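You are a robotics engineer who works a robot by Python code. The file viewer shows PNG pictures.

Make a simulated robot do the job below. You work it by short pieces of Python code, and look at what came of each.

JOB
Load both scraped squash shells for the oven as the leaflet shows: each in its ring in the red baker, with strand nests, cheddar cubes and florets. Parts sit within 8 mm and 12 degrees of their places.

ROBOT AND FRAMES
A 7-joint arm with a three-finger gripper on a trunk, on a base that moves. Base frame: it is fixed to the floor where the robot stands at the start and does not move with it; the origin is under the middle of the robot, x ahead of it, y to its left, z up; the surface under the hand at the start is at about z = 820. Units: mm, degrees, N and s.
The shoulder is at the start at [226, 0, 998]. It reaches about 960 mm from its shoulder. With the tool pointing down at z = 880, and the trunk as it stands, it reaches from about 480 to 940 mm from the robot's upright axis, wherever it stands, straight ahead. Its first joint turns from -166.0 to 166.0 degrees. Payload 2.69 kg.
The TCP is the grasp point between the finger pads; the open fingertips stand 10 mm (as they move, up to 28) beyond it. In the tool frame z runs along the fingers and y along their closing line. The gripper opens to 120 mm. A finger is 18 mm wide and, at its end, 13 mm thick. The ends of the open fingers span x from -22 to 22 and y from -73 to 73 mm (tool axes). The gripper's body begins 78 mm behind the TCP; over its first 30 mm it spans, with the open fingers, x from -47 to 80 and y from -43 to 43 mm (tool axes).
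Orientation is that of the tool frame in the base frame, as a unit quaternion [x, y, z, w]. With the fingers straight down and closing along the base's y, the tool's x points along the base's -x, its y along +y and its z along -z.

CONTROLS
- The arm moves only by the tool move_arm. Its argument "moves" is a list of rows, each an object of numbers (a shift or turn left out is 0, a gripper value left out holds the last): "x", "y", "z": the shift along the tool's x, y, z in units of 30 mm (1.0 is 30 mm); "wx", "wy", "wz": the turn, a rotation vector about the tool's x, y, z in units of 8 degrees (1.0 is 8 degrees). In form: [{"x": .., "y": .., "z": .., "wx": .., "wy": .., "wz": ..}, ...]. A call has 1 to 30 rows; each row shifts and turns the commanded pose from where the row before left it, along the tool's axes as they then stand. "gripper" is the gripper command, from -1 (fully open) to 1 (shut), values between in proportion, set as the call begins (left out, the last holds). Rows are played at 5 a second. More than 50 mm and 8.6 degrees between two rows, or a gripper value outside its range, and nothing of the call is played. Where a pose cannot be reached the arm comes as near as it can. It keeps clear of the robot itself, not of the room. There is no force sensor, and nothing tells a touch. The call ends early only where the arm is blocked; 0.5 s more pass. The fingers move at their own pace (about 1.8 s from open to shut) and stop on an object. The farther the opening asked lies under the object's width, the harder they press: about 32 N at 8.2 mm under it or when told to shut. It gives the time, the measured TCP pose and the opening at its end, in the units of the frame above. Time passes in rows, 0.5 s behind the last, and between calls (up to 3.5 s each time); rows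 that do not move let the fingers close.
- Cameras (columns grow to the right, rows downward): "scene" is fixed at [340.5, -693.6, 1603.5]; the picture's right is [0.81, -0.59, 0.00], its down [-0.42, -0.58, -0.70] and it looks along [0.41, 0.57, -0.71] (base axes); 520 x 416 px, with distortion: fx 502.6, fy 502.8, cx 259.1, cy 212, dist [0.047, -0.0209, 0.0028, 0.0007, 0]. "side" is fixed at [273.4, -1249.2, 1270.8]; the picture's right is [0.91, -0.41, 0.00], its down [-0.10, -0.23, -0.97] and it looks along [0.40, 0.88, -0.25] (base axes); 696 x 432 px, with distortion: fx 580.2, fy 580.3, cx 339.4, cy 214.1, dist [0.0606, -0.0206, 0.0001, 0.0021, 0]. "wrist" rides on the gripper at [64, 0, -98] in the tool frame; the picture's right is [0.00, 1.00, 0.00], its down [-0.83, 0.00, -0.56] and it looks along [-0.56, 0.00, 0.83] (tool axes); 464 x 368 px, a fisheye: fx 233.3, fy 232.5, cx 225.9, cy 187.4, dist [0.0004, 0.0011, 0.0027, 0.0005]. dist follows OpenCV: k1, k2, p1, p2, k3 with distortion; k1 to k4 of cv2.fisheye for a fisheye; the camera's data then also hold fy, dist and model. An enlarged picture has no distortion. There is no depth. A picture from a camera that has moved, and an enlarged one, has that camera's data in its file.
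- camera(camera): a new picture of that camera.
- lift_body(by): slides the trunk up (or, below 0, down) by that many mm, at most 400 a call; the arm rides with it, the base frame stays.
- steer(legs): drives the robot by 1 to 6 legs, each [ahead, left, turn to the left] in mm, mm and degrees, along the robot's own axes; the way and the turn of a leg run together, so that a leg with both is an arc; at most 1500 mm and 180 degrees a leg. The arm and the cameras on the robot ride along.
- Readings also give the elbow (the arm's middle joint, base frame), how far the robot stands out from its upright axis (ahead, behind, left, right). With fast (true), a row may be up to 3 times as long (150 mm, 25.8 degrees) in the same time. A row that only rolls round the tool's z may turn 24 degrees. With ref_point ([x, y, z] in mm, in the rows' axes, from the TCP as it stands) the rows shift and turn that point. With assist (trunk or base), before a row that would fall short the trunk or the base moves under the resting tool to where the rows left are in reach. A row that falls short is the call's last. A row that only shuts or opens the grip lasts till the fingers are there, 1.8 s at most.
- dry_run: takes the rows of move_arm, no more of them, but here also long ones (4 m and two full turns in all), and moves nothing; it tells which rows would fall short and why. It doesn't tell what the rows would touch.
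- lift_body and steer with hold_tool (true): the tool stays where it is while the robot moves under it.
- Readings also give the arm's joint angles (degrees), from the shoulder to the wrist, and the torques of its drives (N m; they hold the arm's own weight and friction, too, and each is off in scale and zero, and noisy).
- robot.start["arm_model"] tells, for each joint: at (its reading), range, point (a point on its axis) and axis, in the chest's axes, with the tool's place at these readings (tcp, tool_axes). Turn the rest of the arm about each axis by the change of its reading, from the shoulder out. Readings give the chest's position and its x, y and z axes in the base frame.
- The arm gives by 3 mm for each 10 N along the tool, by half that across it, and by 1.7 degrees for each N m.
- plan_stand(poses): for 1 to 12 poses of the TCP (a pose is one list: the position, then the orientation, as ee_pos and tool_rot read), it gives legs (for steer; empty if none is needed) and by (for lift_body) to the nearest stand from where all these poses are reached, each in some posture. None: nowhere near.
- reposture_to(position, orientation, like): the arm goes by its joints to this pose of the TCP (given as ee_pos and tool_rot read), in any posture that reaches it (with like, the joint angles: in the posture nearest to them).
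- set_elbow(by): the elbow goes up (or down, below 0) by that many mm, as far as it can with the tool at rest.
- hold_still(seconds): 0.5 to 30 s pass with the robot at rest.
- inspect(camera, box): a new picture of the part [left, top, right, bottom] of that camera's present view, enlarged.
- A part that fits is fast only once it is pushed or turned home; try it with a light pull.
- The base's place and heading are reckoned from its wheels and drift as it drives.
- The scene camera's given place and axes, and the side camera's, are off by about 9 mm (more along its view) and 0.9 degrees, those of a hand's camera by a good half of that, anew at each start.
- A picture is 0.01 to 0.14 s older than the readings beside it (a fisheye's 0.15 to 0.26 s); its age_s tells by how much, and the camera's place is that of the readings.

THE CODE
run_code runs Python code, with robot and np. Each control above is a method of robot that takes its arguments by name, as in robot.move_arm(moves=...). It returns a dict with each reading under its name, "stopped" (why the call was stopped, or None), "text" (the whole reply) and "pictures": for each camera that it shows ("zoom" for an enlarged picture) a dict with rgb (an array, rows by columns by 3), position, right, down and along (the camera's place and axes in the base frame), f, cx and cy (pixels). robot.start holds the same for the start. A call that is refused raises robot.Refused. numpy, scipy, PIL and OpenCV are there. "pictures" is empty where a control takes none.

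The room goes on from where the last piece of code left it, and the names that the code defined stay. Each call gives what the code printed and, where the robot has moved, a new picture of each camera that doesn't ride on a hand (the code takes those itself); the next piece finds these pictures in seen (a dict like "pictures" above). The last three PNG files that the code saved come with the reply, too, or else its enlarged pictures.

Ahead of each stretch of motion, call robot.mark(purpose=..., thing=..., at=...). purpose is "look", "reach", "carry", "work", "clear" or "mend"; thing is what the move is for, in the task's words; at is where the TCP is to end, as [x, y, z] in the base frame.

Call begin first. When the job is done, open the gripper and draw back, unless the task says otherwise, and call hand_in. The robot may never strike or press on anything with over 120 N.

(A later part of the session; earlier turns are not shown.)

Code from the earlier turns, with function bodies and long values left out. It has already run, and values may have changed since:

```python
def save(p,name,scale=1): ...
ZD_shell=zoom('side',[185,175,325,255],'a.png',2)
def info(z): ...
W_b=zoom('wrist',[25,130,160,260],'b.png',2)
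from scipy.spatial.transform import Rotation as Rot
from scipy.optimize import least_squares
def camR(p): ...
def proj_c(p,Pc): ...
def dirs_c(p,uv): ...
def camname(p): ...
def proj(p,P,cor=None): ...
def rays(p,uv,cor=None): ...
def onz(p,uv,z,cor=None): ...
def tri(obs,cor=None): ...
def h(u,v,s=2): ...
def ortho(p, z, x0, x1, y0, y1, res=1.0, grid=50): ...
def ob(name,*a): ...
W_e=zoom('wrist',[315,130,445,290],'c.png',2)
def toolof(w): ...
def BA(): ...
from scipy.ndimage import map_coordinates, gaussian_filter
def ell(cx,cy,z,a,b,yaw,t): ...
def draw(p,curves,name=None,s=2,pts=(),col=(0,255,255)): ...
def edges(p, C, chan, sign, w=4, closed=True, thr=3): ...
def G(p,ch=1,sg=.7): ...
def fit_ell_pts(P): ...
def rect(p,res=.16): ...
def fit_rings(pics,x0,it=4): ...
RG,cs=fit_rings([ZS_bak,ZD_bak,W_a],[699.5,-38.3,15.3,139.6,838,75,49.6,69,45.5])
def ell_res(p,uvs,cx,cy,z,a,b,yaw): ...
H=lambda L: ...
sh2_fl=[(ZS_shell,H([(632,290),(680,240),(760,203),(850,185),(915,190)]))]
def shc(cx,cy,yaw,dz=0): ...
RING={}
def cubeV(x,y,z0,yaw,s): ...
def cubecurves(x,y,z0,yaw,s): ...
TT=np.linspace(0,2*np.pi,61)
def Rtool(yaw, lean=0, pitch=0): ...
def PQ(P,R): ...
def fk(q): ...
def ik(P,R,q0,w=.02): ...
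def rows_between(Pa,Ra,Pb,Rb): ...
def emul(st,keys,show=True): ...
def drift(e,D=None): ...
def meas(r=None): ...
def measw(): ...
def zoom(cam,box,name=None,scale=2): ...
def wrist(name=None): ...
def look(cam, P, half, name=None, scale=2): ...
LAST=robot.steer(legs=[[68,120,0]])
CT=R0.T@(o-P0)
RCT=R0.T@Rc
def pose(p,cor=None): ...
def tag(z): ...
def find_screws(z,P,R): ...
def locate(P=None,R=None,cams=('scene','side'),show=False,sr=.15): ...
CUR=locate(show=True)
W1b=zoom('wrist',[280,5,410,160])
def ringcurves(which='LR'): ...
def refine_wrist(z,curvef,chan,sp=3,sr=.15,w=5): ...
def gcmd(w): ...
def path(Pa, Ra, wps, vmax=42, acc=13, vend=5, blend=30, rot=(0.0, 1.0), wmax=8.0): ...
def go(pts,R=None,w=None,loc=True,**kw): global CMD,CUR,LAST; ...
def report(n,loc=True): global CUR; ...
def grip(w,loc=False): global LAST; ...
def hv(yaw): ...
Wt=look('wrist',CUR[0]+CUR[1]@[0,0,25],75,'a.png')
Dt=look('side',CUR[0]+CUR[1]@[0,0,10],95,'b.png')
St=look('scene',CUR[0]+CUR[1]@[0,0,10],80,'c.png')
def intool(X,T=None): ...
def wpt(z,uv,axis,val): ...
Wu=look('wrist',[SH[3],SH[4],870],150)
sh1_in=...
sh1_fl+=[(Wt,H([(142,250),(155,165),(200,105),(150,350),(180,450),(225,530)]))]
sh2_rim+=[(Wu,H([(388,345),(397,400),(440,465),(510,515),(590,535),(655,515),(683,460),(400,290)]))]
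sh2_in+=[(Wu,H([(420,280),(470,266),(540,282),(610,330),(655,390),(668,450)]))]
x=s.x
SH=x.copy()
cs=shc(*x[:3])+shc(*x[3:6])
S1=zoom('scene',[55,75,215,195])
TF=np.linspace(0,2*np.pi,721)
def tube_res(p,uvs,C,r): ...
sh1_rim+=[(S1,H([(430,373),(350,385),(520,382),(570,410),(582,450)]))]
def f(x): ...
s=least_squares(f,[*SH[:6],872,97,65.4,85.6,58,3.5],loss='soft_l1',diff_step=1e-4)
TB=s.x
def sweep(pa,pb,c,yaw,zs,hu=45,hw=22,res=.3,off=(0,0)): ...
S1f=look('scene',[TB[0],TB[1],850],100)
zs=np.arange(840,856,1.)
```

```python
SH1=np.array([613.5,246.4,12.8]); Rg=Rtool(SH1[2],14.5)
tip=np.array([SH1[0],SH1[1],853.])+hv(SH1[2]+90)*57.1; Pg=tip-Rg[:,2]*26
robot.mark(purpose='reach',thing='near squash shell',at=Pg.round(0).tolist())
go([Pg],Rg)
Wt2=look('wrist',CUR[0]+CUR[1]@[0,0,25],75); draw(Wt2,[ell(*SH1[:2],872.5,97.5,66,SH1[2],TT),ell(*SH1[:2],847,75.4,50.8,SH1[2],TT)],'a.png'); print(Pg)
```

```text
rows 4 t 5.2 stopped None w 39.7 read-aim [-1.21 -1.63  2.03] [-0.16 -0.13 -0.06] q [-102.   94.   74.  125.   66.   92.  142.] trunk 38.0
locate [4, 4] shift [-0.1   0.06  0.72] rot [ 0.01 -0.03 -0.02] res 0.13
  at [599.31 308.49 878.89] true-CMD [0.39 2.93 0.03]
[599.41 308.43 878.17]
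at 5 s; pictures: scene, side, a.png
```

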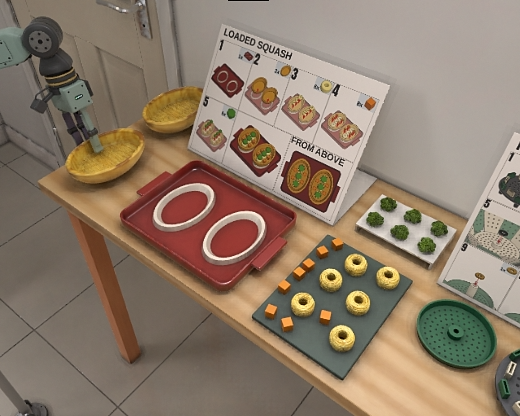

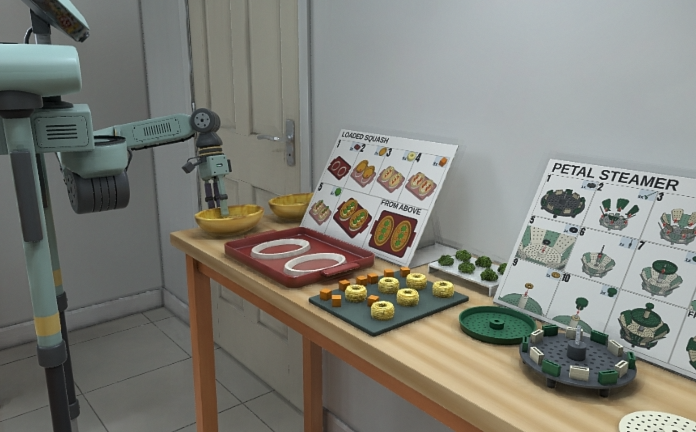

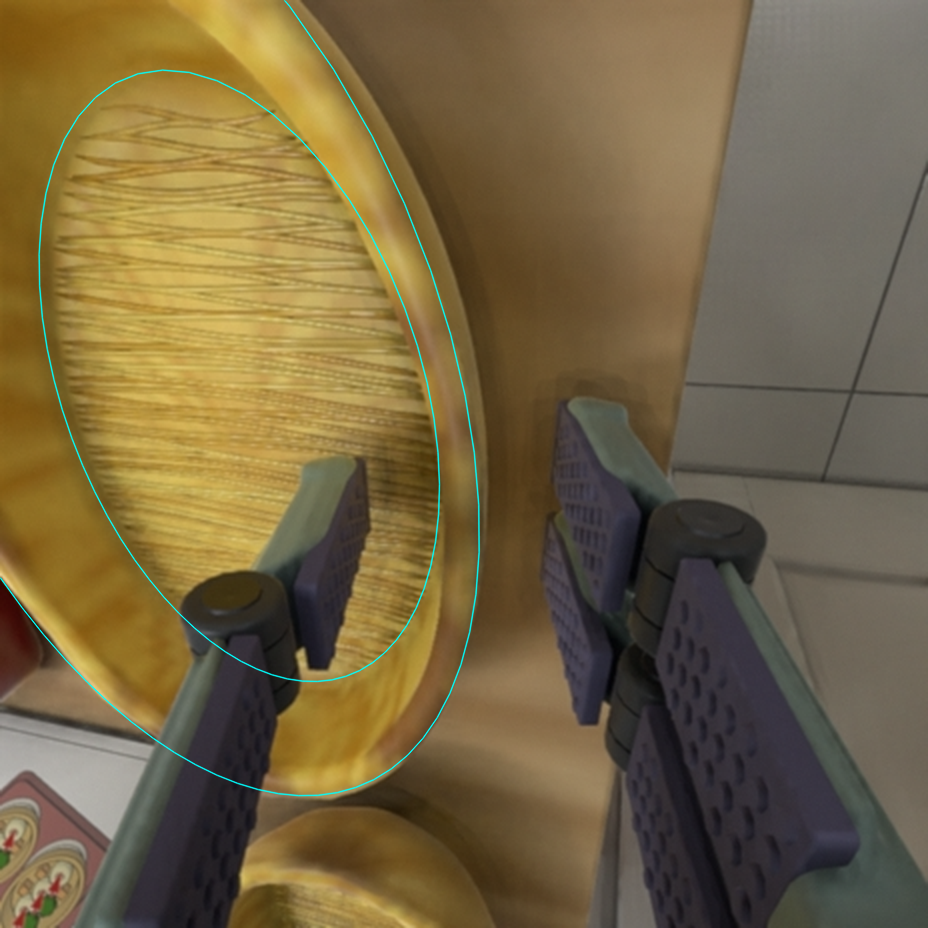

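```python
print(zs); print(sweep(Wt,Wt2,SH1[:2],SH1[2],zs,22,14,off=(-35,5)))
TG=(CUR[0].copy(),CUR[1].copy())
grip(0,loc=True)
Wt3=look('wrist',CUR[0]+CUR[1]@[0,0,25],75); draw(Wt3,[ell(*SH1[:2],872.5,97.5,66,SH1[2],TT),ell(*SH1[:2],847,75.4,50.8,SH1[2],TT)],'a.png')
D3=look('side',[*SH1[:2],865],130); draw(D3,[ell(*SH1[:2],872.5,97.5,66,SH1[2],TT)],'b.png')
```

```text
[840. 841. 842. 843. 844. 845. 846. 847. 848. 849. 850. 851. 852. 853. 854. 855.]
[0.42 0.47 0.51 0.55 0.59 0.63 0.66 0.69 0.71 0.73 0.74 0.75 0.74 0.74 0.73 0.7 ]
rows 1 t 6.4 stopped None w 8.9 read-aim [-0.91 -1.69  1.21] [-0.17 -0.11 -0.04] q [-102.   94.   74.  125.   66.   92.  141.] trunk 38.0
locate [4, 4] shift [ 0.21  0.01 -0.05] rot [ 0.01 -0.02 -0.01] res 0.14
  at [599.52 308.5  878.84] true-CMD [ 0.6   2.94 -0.02]
at 6 s; pictures: scene, side, a.png, b.png
```

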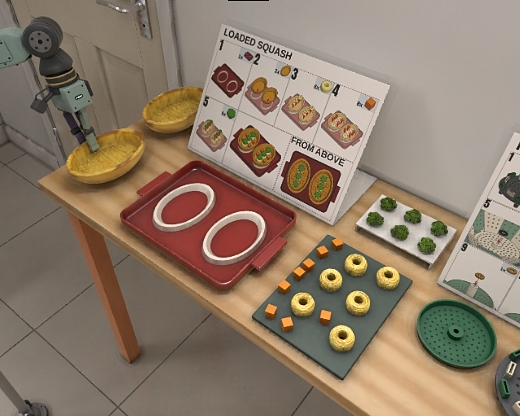

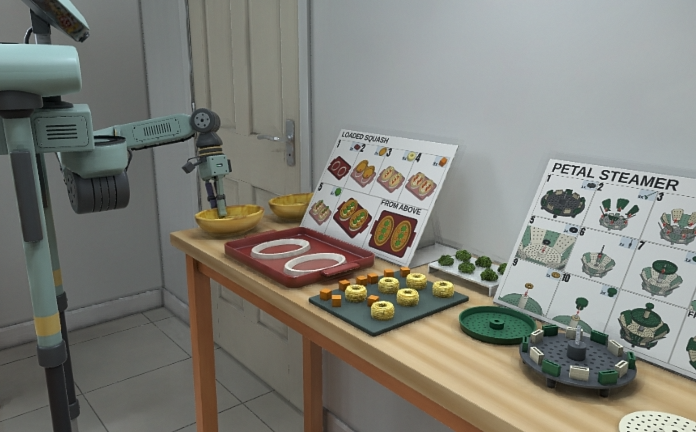

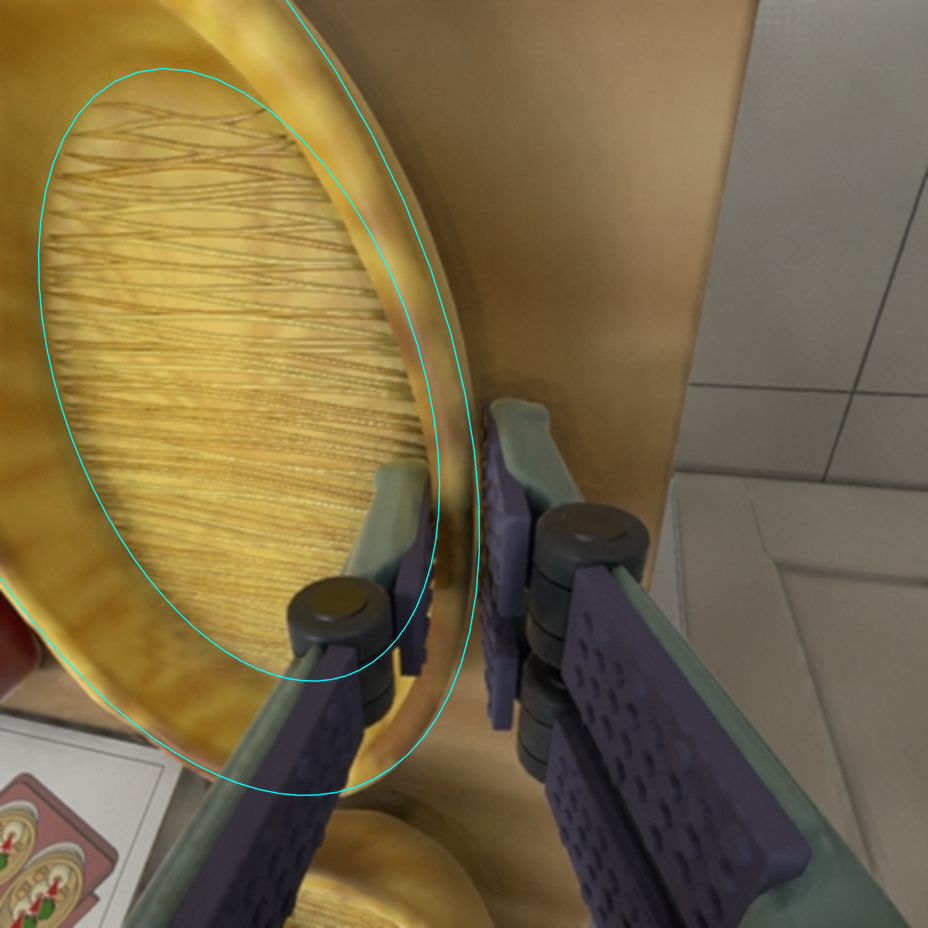

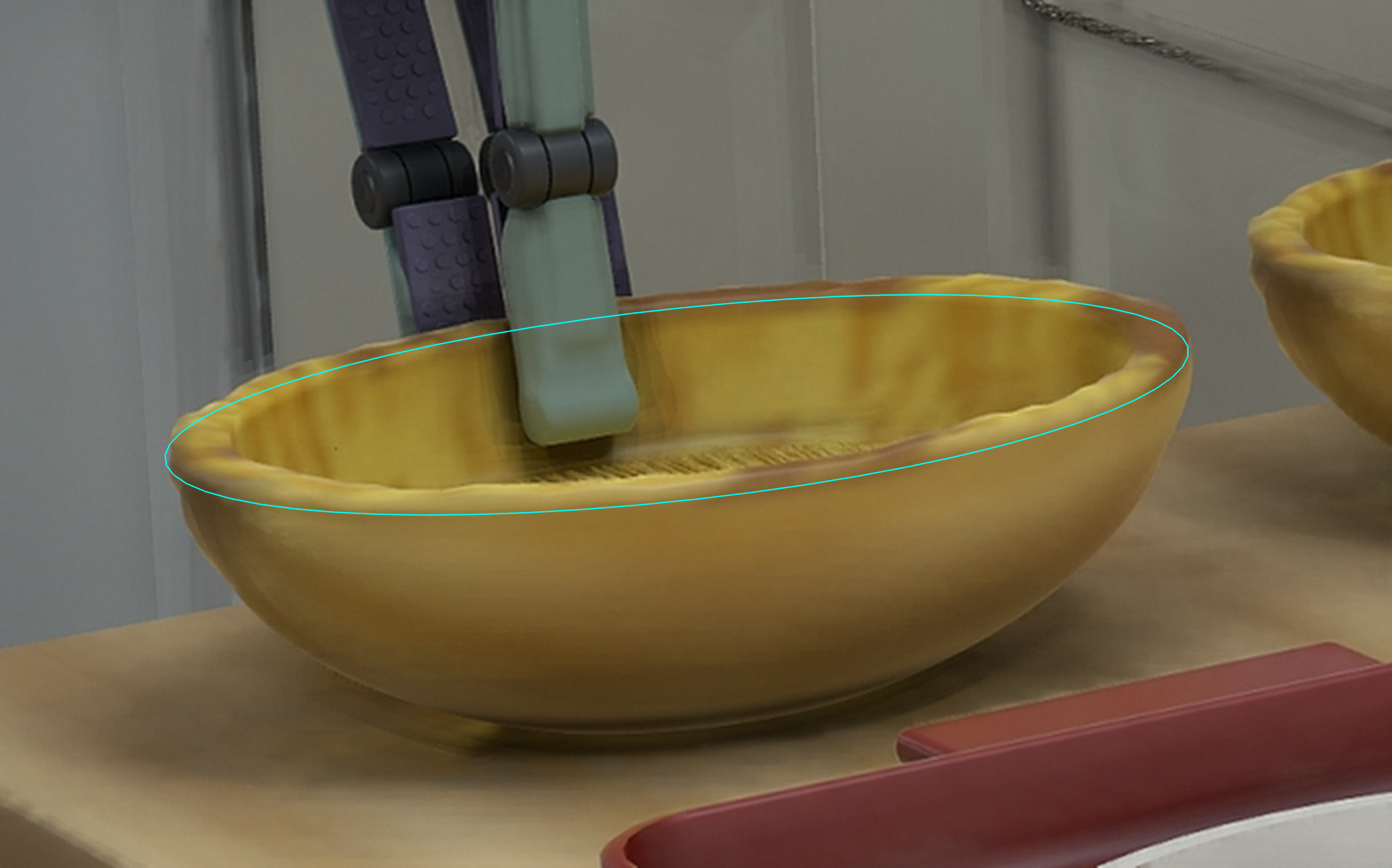

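```python
SH1b=SH1.copy(); SH1b[:2]-=hv(SH1[2]+90)[:2]*1.5
Rs=Rot.from_euler('z',SH1b[2],degrees=True).as_matrix()
INH=(intool([*SH1b[:2],820]),CUR[1].T@Rs)   # shell's foot and axes in the tool frame
def held(T=None):
    P,R=T or CUR; return P+R@INH[0],R@INH[1]
def rimc(Ps,Rs): 
    return [Ps+ell(0,0,z,a,b,0,TT)@Rs.T for z,a,b in ((52.5,97.5,66),(55,88,60),(27.5,75.4,50.8))]
def tool_for(Ps,Rs): R=Rs@INH[1].T; return Ps-R@INH[0],R
RsT=Rot.from_euler('z',RG[2],degrees=True).as_matrix()
Pp,Rp=tool_for(np.array([*RING['R'],824.4]),RsT); print(Pp)
robot.mark(purpose='carry',thing='squash shell to its ring in the red baker',at=Pp.round(0).tolist())
go([CUR[0]+[0,0,55]],acc=9)
Wt4=look('wrist',CUR[0]+CUR[1]@[0,0,25],75); draw(Wt4,rimc(*held()),'a.png')
D3=look('side',held()[0]+[0,0,40],130); draw(D3,rimc(*held()),'b.png')
```

```text
[703.45 -43.8  883.24]
rows 5 t 7.8 stopped None w 8.9 read-aim [-1.72 -3.3   1.36] [ 0.05 -0.06 -0.03] q [-101.   97.   67.  122.   60.   96.  141.] trunk 38.0
locate [4, 4] shift [-0.64 -1.48 -0.79] rot [ 0.02  0.01 -0.02] res 0.16
  at [598.89 307.02 933.06] true-CMD [-0.08  1.43 -0.81]
at 8 s; pictures: scene, side, a.png, b.png
```

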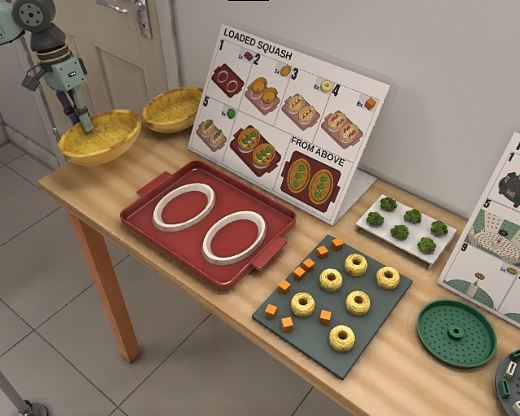

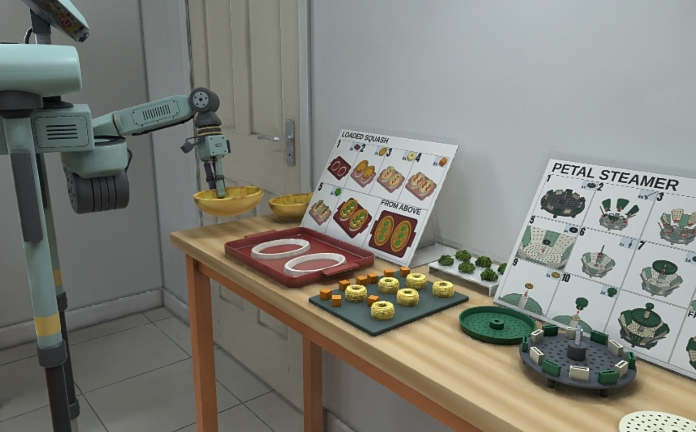

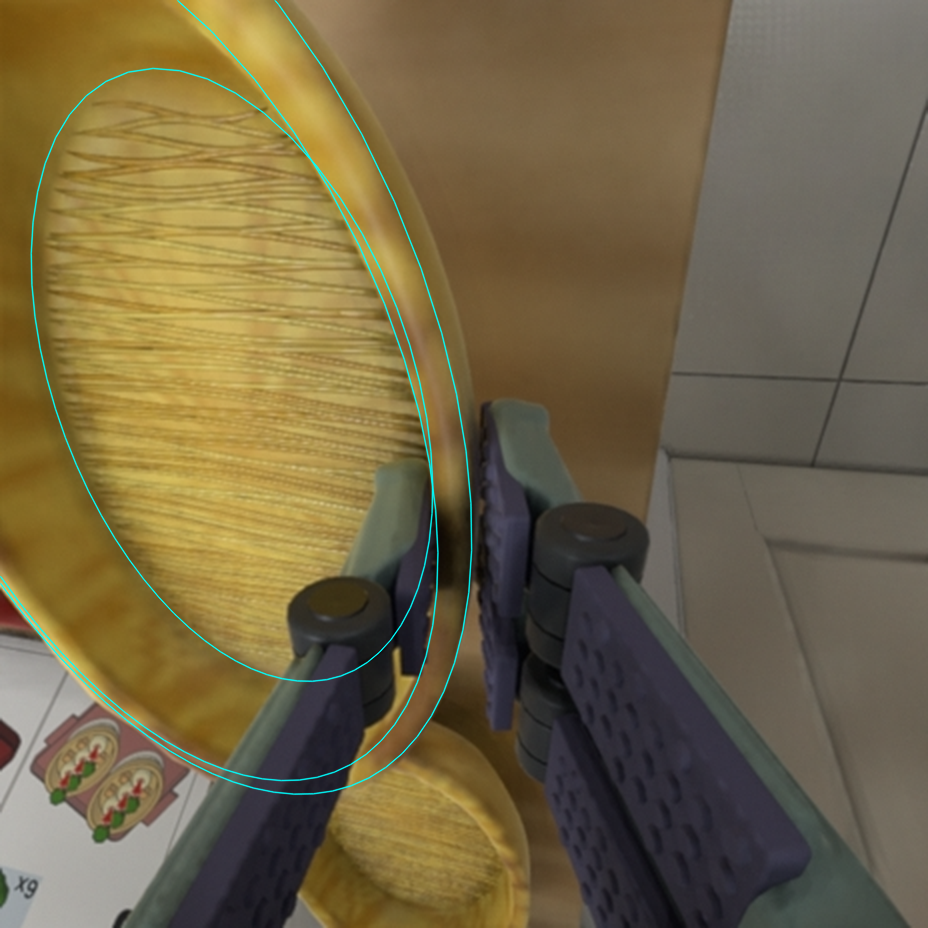

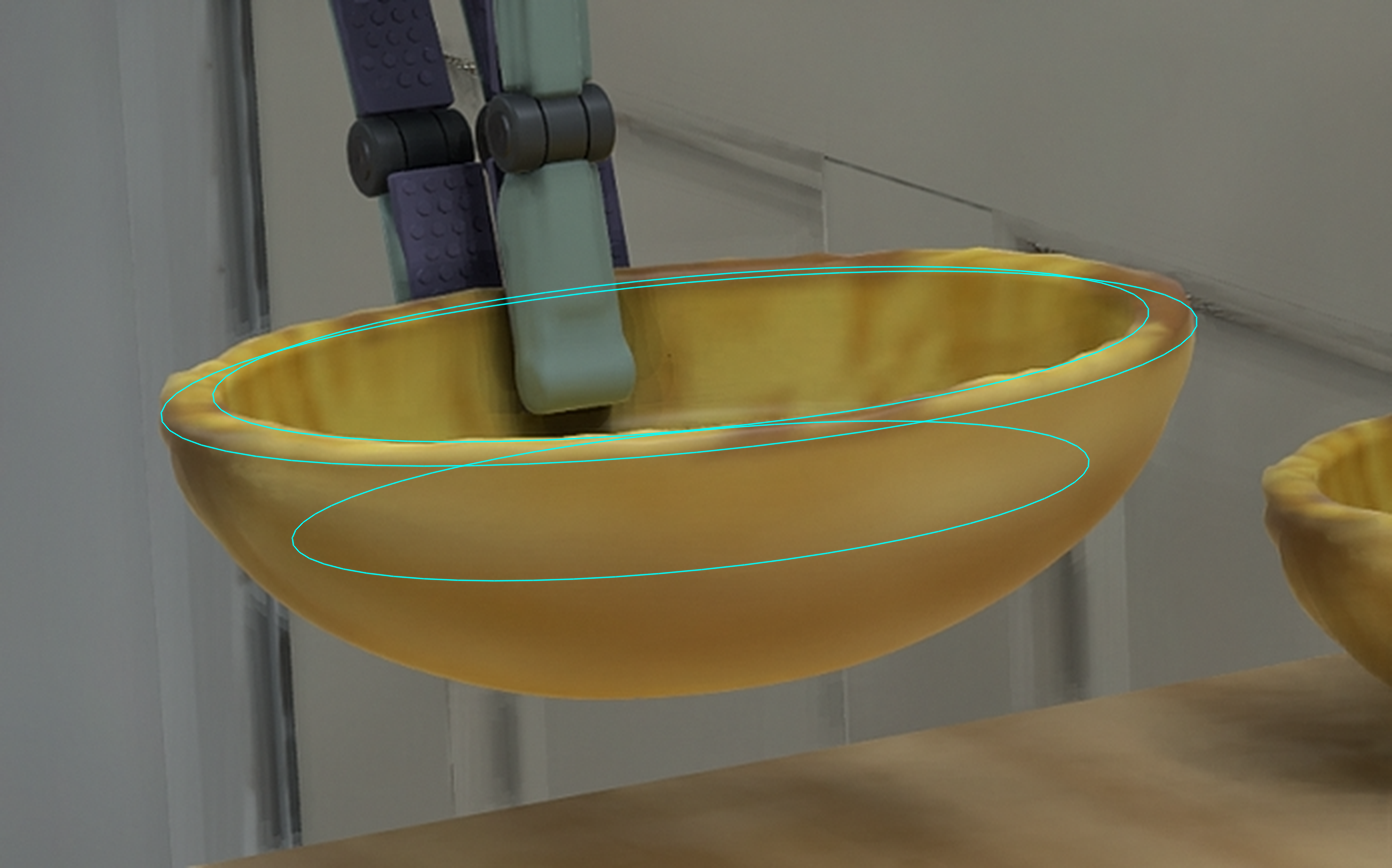

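```python
go([Pp+[0,0,52],Pp+[0,0,16]],Rp,blend=45,acc=9,vmax=36,rot=(0,.8))
cs=rimc(*held())+[c for c,_ in ringcurves('R')]
Wt5=look('wrist',CUR[0]+CUR[1]@[0,-25,25],95); draw(Wt5,cs,'a.png')
D5=look('side',held()[0]+[0,0,30],130); draw(D5,cs,'b.png'); S5=look('scene',held()[0]+[0,0,35],125); draw(S5,cs,'c.png'); print(held())
```

```text
rows 15 t 11.3 stopped None w 8.9 read-aim [ 0.45 -0.5   2.66] [0.13 0.   0.2 ] q [-47. 108.  79. 118.  69.  76.  92.] trunk 38.0
locate [4, 4] shift [0.92 0.44 1.82] rot [ 0.03 -0.01 -0.01] res 0.15
  at [704.37 -43.36 901.06] true-CMD [0.46 1.77 0.76]
(array([ 720.85, -106.37,  842.19]), array([[ 0.97, -0.25, -0.  ],
       [ 0.25,  0.97, -0.  ],
       [ 0.  ,  0.  ,  1.  ]]))
at 11 s; pictures: scene, side, a.png, b.png, c.png
```

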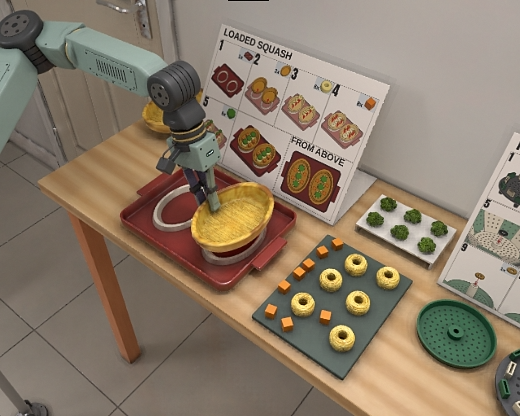

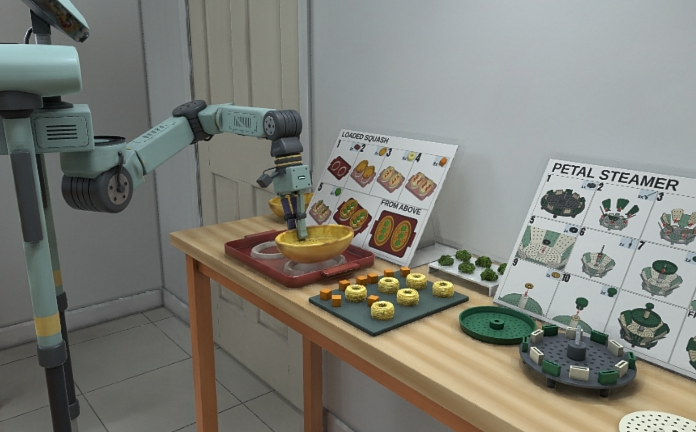

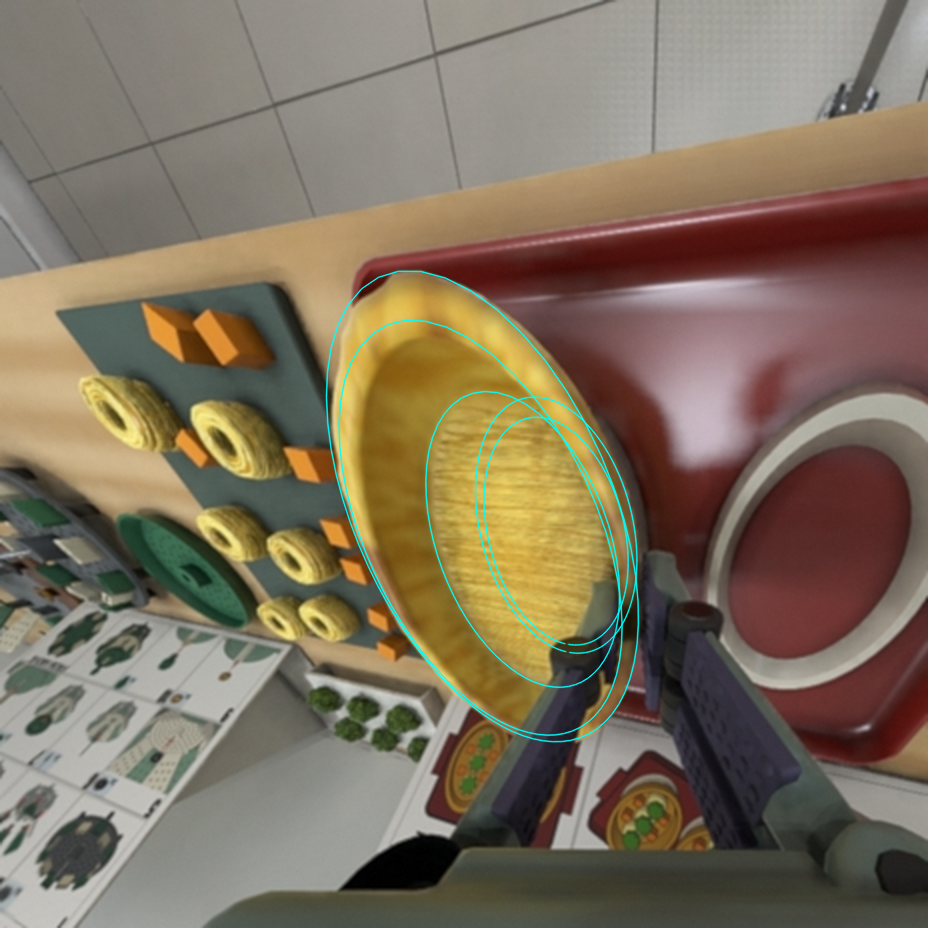

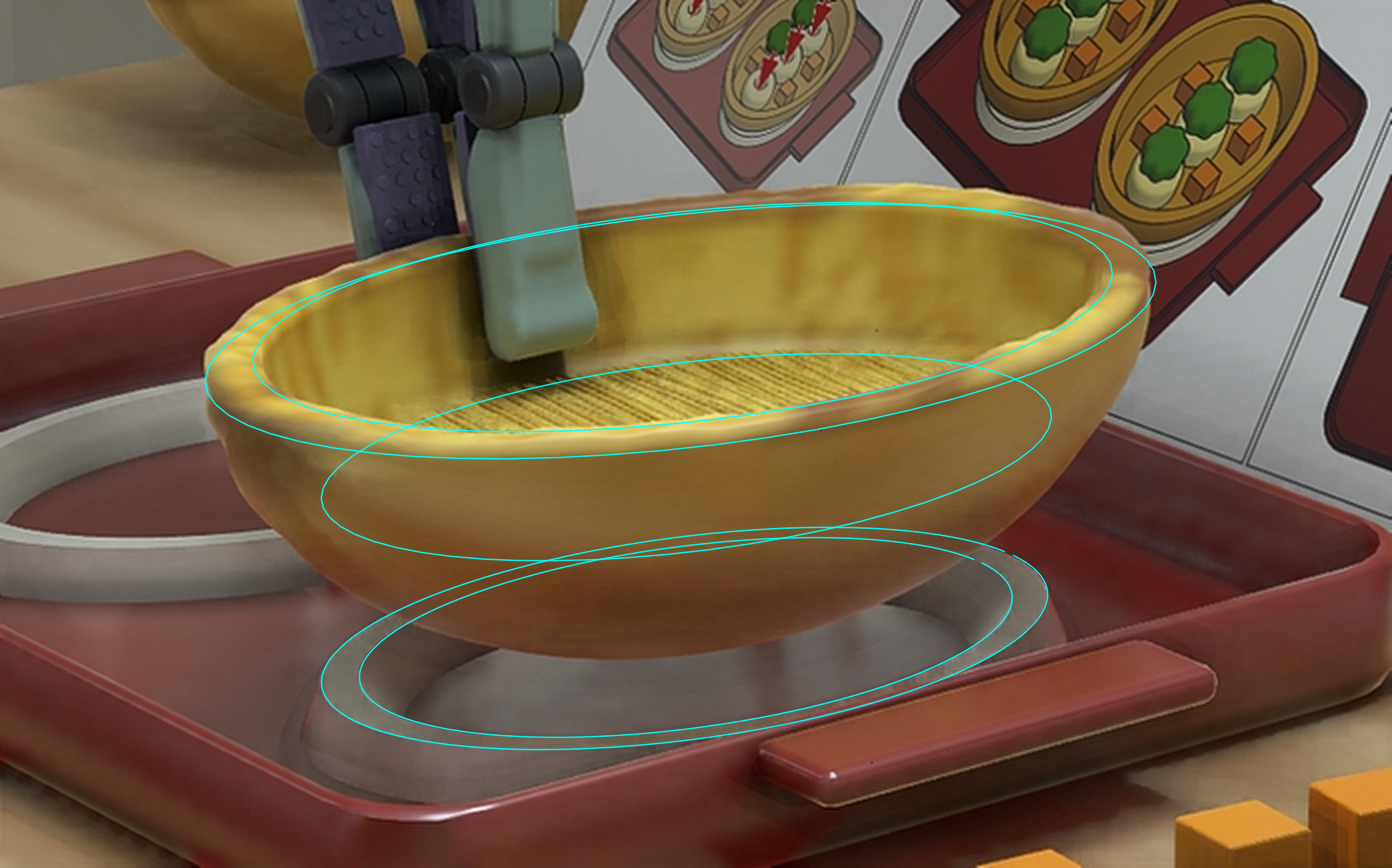

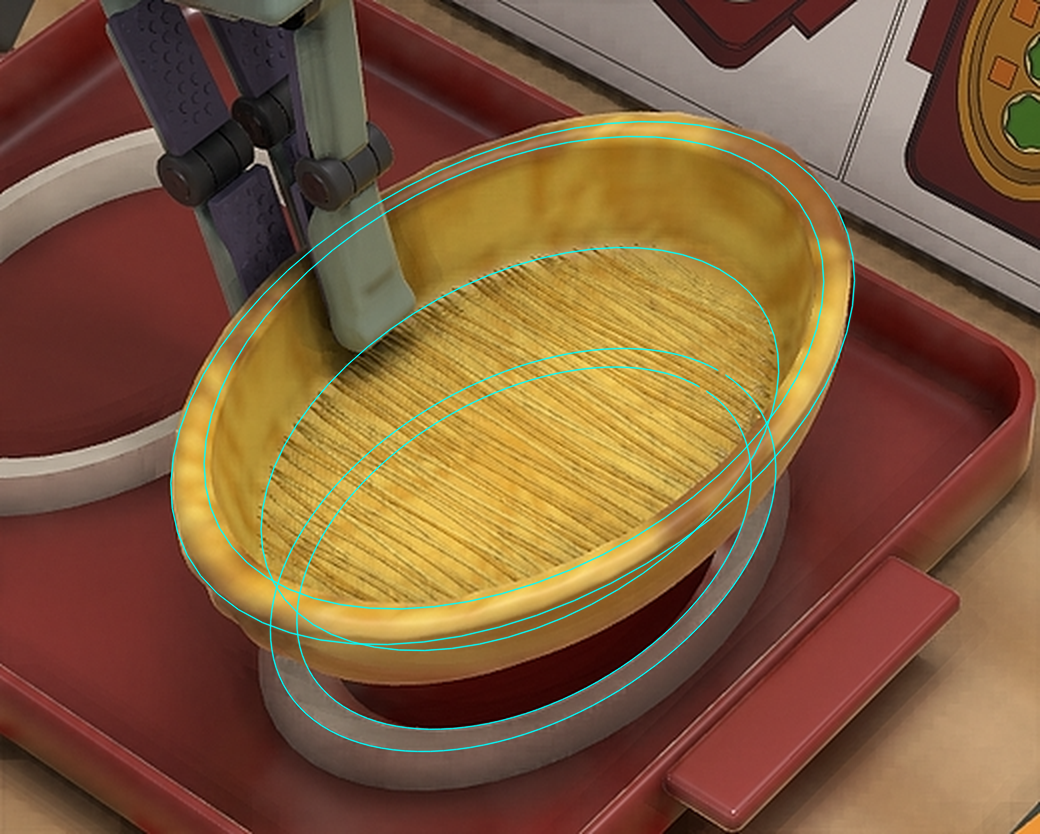

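```python
Ps,Rs=held(); INH=(intool(Ps+hv(105)*1.1),INH[1])
Pp,Rp=tool_for(np.array([*RING['R'],824.2]),RsT)
go([Pp],Rp,acc=5,vend=3)
cs=rimc(*held())+[c for c,_ in ringcurves('R')]
D5=look('side',held()[0]+[0,0,30],130); draw(D5,cs,'b.png'); print(held()[0],LAST['joint torques'])
```

```text
rows 4 t 12.5 stopped None w 8.9 read-aim [ 0.16 -0.44  1.56] [-0.46 -0.05  0.43] q [-47. 106.  81. 119.  71.  75.  92.] trunk 38.0
locate [4, 4] shift [0.57 1.61 0.99] rot [-0.   -0.04  0.01] res 0.12
  at [704.31 -43.25 884.04] true-CMD [1.05 3.41 1.75]
[ 720.57 -105.22  825.21] [0.65, 12.21, -8.99, -2.86, -0.02, -0.2, 0.08]
at 13 s; pictures: scene, side, b.png
```

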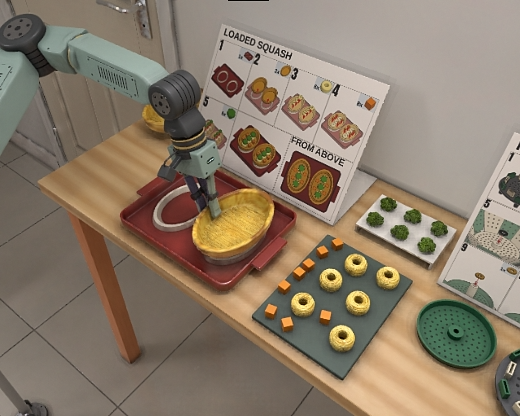

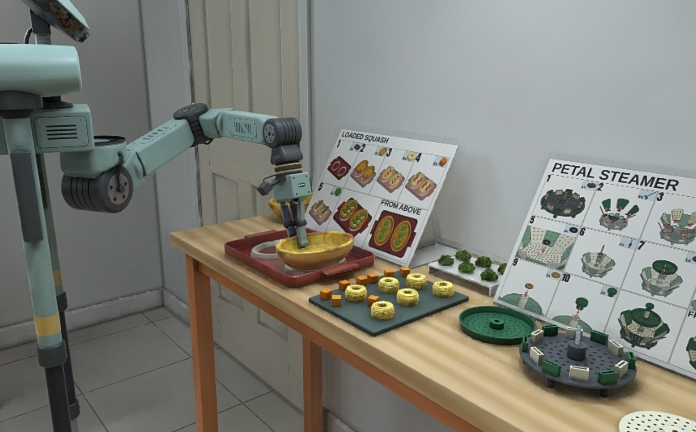

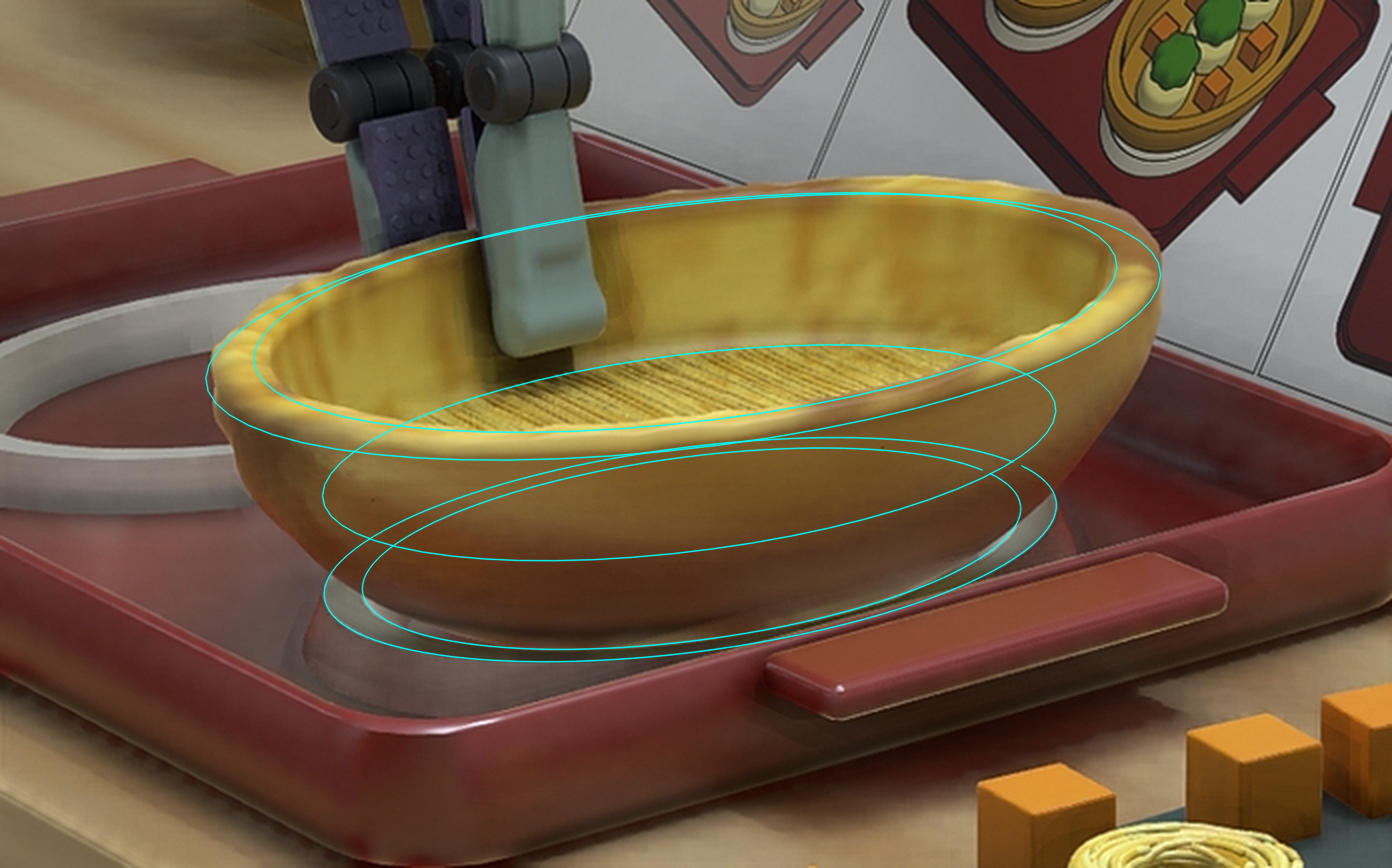

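```python
robot.mark(purpose='clear',thing='squash shell in its ring',at=(CUR[0]-CUR[1][:,2]*70).round(0).tolist())
grip(40,loc=True)
SH2=np.array([834.4,317.0,15.5]); Rg=Rtool(SH2[2],14.5)
tip=np.array([SH2[0],SH2[1],853.])+hv(SH2[2]+90)*57.1; Pg=tip-Rg[:,2]*26; pre=Pg-Rg[:,2]*45
robot.mark(purpose='reach',thing='far squash shell',at=Pg.round(0).tolist())
go([CUR[0]-CUR[1][:,2]*85,pre-Rg[:,2]*45,pre],Rg,blend=[45,45],rot=(.15,.9))
def shellc(c,z0=820): return [ell(*c[:2],z0+52.5,97.5,66,c[2],TT),ell(*c[:2],z0+27.5,75.4,50.8,c[2],TT)]
Wv=look('wrist',CUR[0]+CUR[1]@[0,0,25],75); draw(Wv,shellc(SH2),'a.png')
S6=look('scene',[*RING['R'],860],125); draw(S6,shellc([*RING['R'],RG[2]],824.4),'b.png')
D6=look('side',[*RING['R'],855],130); draw(D6,shellc([*RING['R'],RG[2]],824.4),'c.png')
```

```text
rows 1 t 13.3 stopped None w 39.8 read-aim [ 0.49 -3.45 -1.34] [0.35 0.07 0.19] q [-46. 107.  82. 119.  71.  75.  91.] trunk 38.0
locate [4, 4] shift [ 0.15 -1.71 -2.07] rot [ 0.05  0.02 -0.  ] res 0.18
  at [704.46 -44.96 881.97] true-CMD [ 1.19  1.7  -0.32]
rows 16 t 16.9 stopped None w 39.8 read-aim [-0.49 -0.75  1.56] [-0.    0.05  0.36] q [-69.  97.  75.  74.  74. 100. 156.] trunk 38.0
locate [4, 4] shift [ 0.81  1.54 -1.69] rot [ 0.02 -0.01 -0.02] res 0.13
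  at [815.2  390.7  920.04] true-CMD [ 2.49  3.02 -0.89]
at 17 s; pictures: scene, side, a.png, b.png, c.png
```

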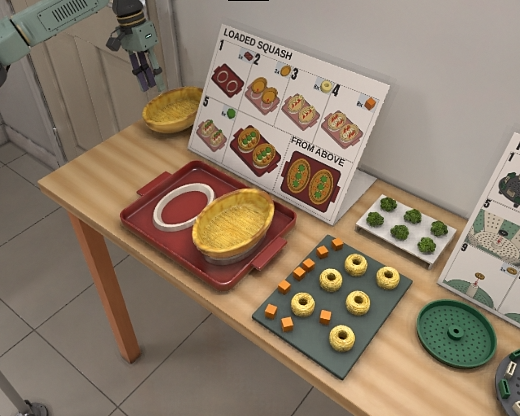

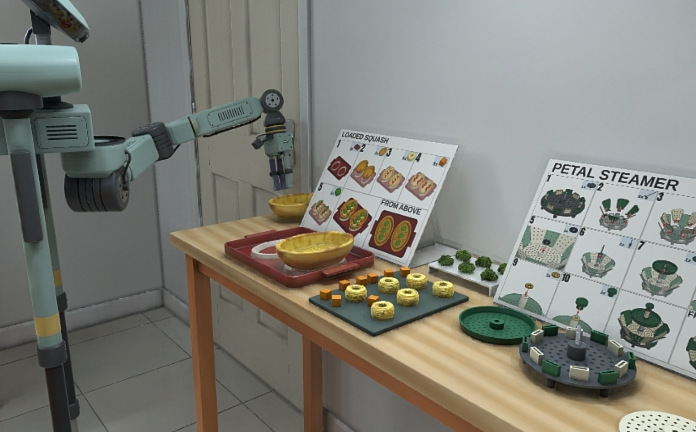

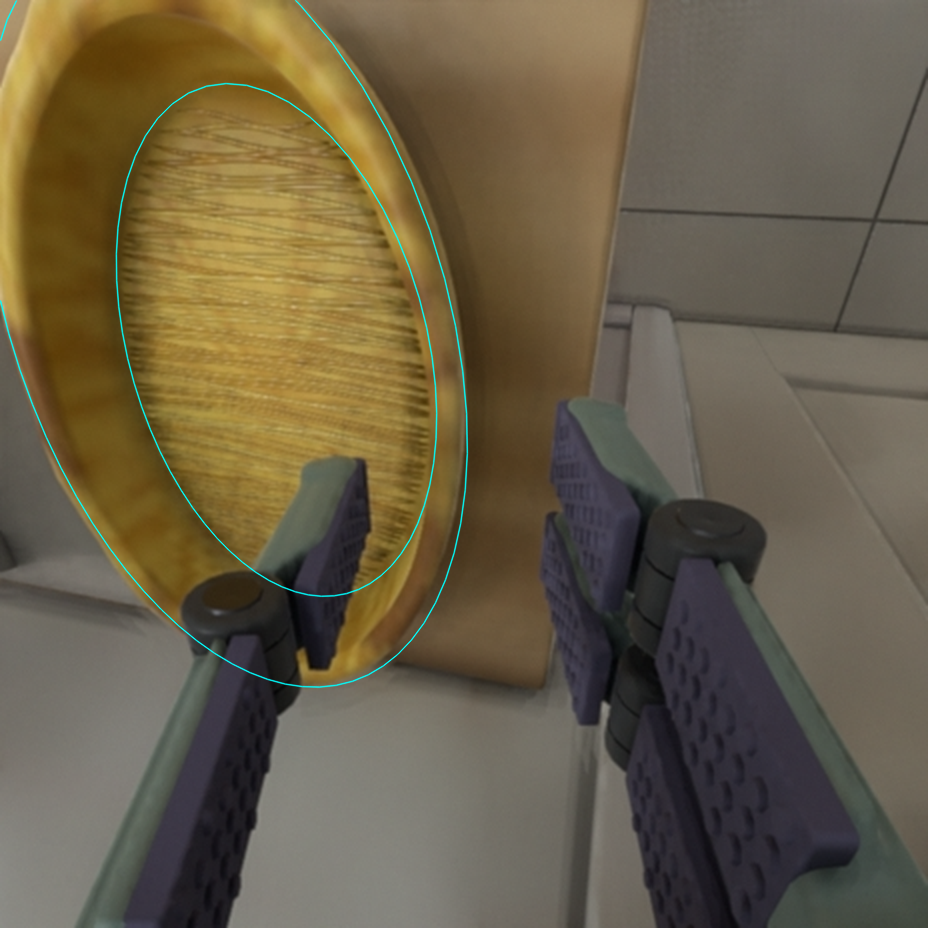

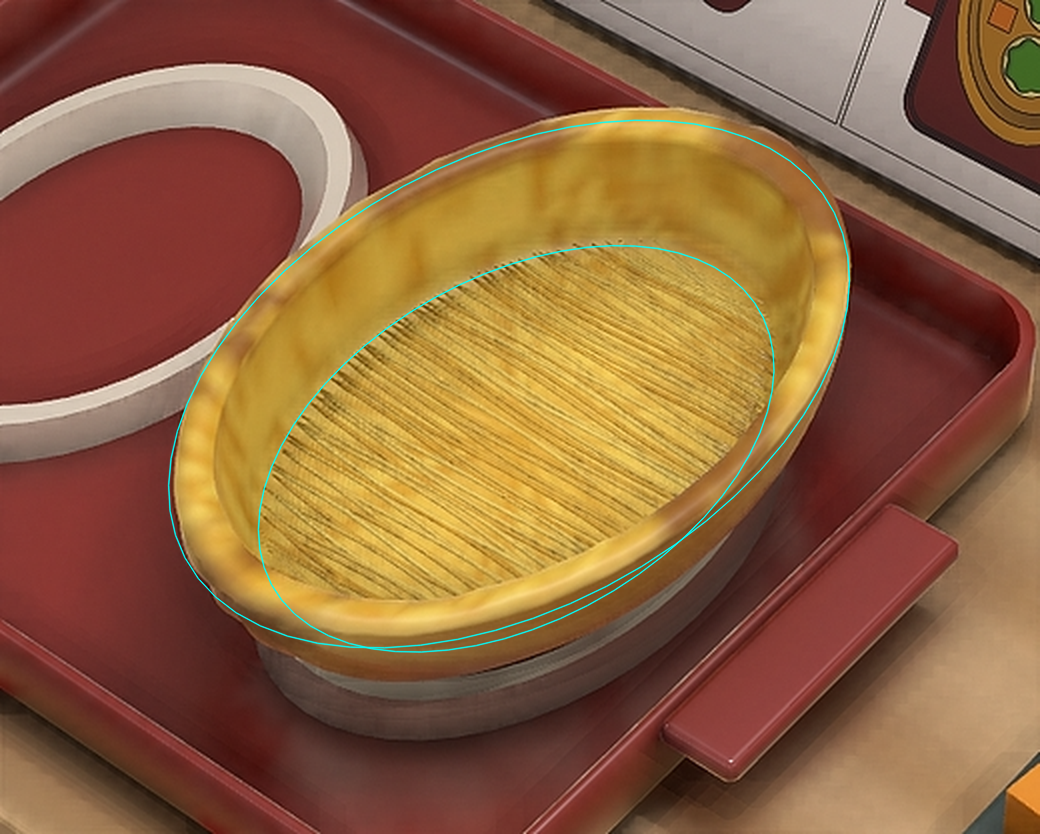

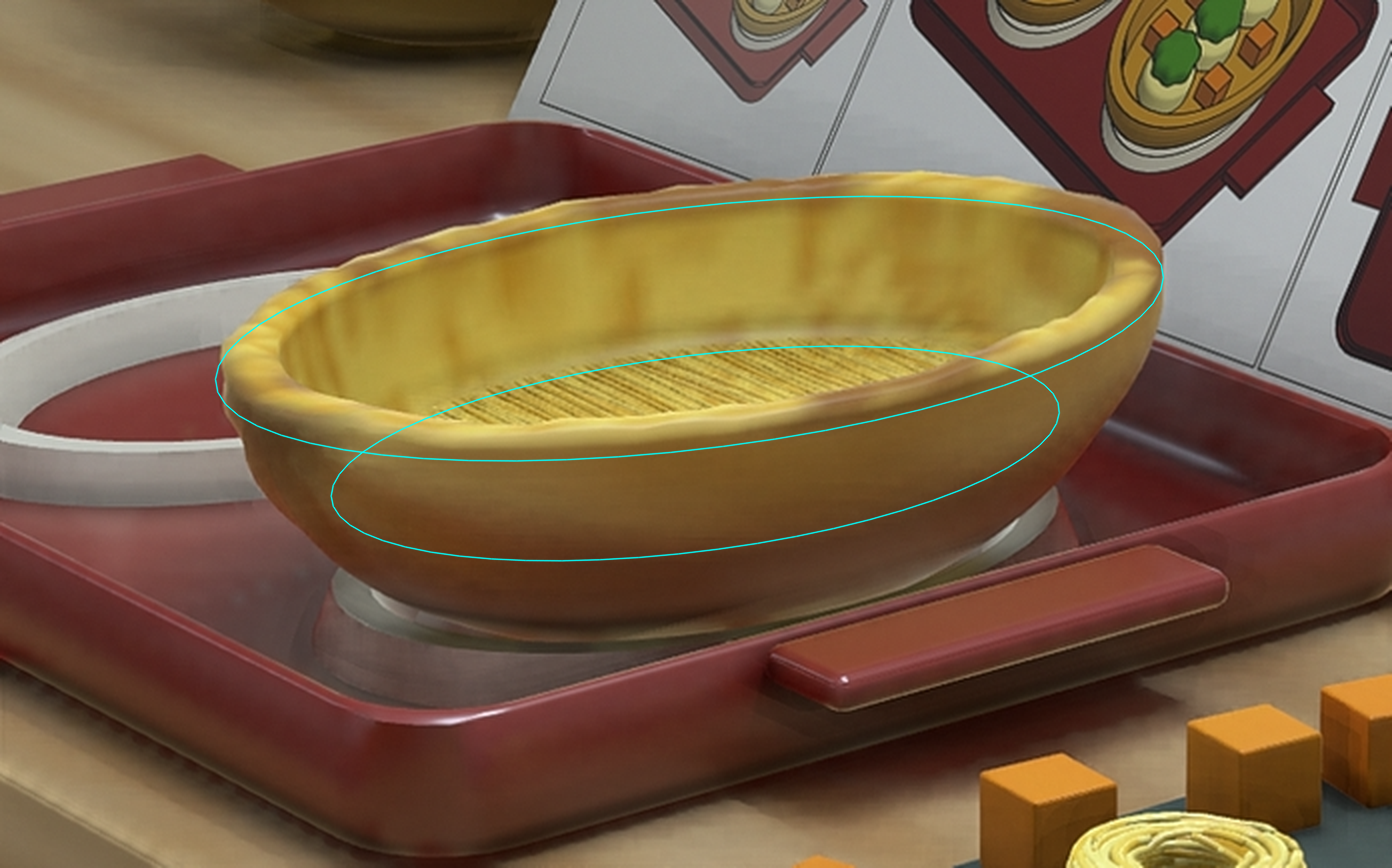

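```python
def fit_shell(outer,inner,c0,z0=820,freez=False):
    z,a,b,ai,bi,rad=TB[6:]; z=z-820+z0
    def f(x):
        r=[]
        for p,u in outer: r+=list(tube_res(p,u,ell(x[0],x[1],z+x[3],a-rad,b-rad,x[2],TF),rad))
        for p,u in inner: r+=list(tube_res(p,u,ell(x[0],x[1],z+x[3],ai+rad,bi+rad,x[2],TF),rad))
        return np.r_[r,x[3]*(.1 if freez else 10)]
    s=least_squares(f,[*c0,0.01],loss='soft_l1',x_scale=1,diff_step=None); print('shell',s.x,np.abs(s.fun).mean()); return s.x
o2=[(Wv,H([(305,5),(362,80),(412,170),(450,270),(466,380),(462,480),(440,570),(400,635),(340,682),(22,2),(3,85),(5,310),(50,455),(100,540),(165,615)]))]
i2=[(Wv,H([(22,200),(35,110),(75,45),(150,12),(230,35),(300,100),(350,160),(400,255),(428,360),(432,450),(420,530),(25,310),(55,410),(110,510)]))]
print('check on shell 1:'); fit_shell([sh1_rim[3]],[sh1_in[3]],SH1)
x=fit_shell(o2,i2,SH2); x2=fit_shell(o2+sh2_rim,i2+sh2_in,SH2,freez=True)
```

```text
check on shell 1:
shell [613.31 246.4   12.11  -0.05] 0.8436856949326892
shell [834.32 317.    15.52  -0.02] 0.8722340267445091
shell [834.31 317.02  16.85  -0.15] 0.9234597165991663
at 17 s; pictures: none, as the robot has not moved
```

```python
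SH2=np.array([834.3,317.0,16.0]); Rg=Rtool(SH2[2],14.5)
tip=np.array([SH2[0],SH2[1],853.])+hv(SH2[2]+90)*56.6; Pg=tip-Rg[:,2]*26
go([Pg],Rg); grip(0,loc=True)
Wv2=look('wrist',CUR[0]+CUR[1]@[0,0,25],75); draw(Wv2,shellc(SH2),'a.png')
```

```text
rows 4 t 18.2 stopped None w 39.8 read-aim [-3.2  -2.17  3.03] [-0.02  0.09  0.22] q [-71.  94.  78.  78.  75.  96. 153.] trunk 38.0
locate [4, 4] shift [-1.52  0.8   0.68] rot [ 0.02 -0.01 -0.03] res 0.13
  at [815.38 378.47 878.85] true-CMD [ 1.    3.93 -0.24]
rows 1 t 19.3 stopped None w 8.8 read-aim [-1.38 -2.97  2.15] [-0.04  0.1   0.24] q [-70.  94.  78.  78.  75.  96. 153.] trunk 38.0
locate [4, 4] shift [ 0.25 -0.14 -0.26] rot [ 0.02  0.01 -0.01] res 0.17
  at [815.63 378.33 878.59] true-CMD [ 1.25  3.8  -0.5 ]
at 19 s; pictures: scene, side, a.png
```

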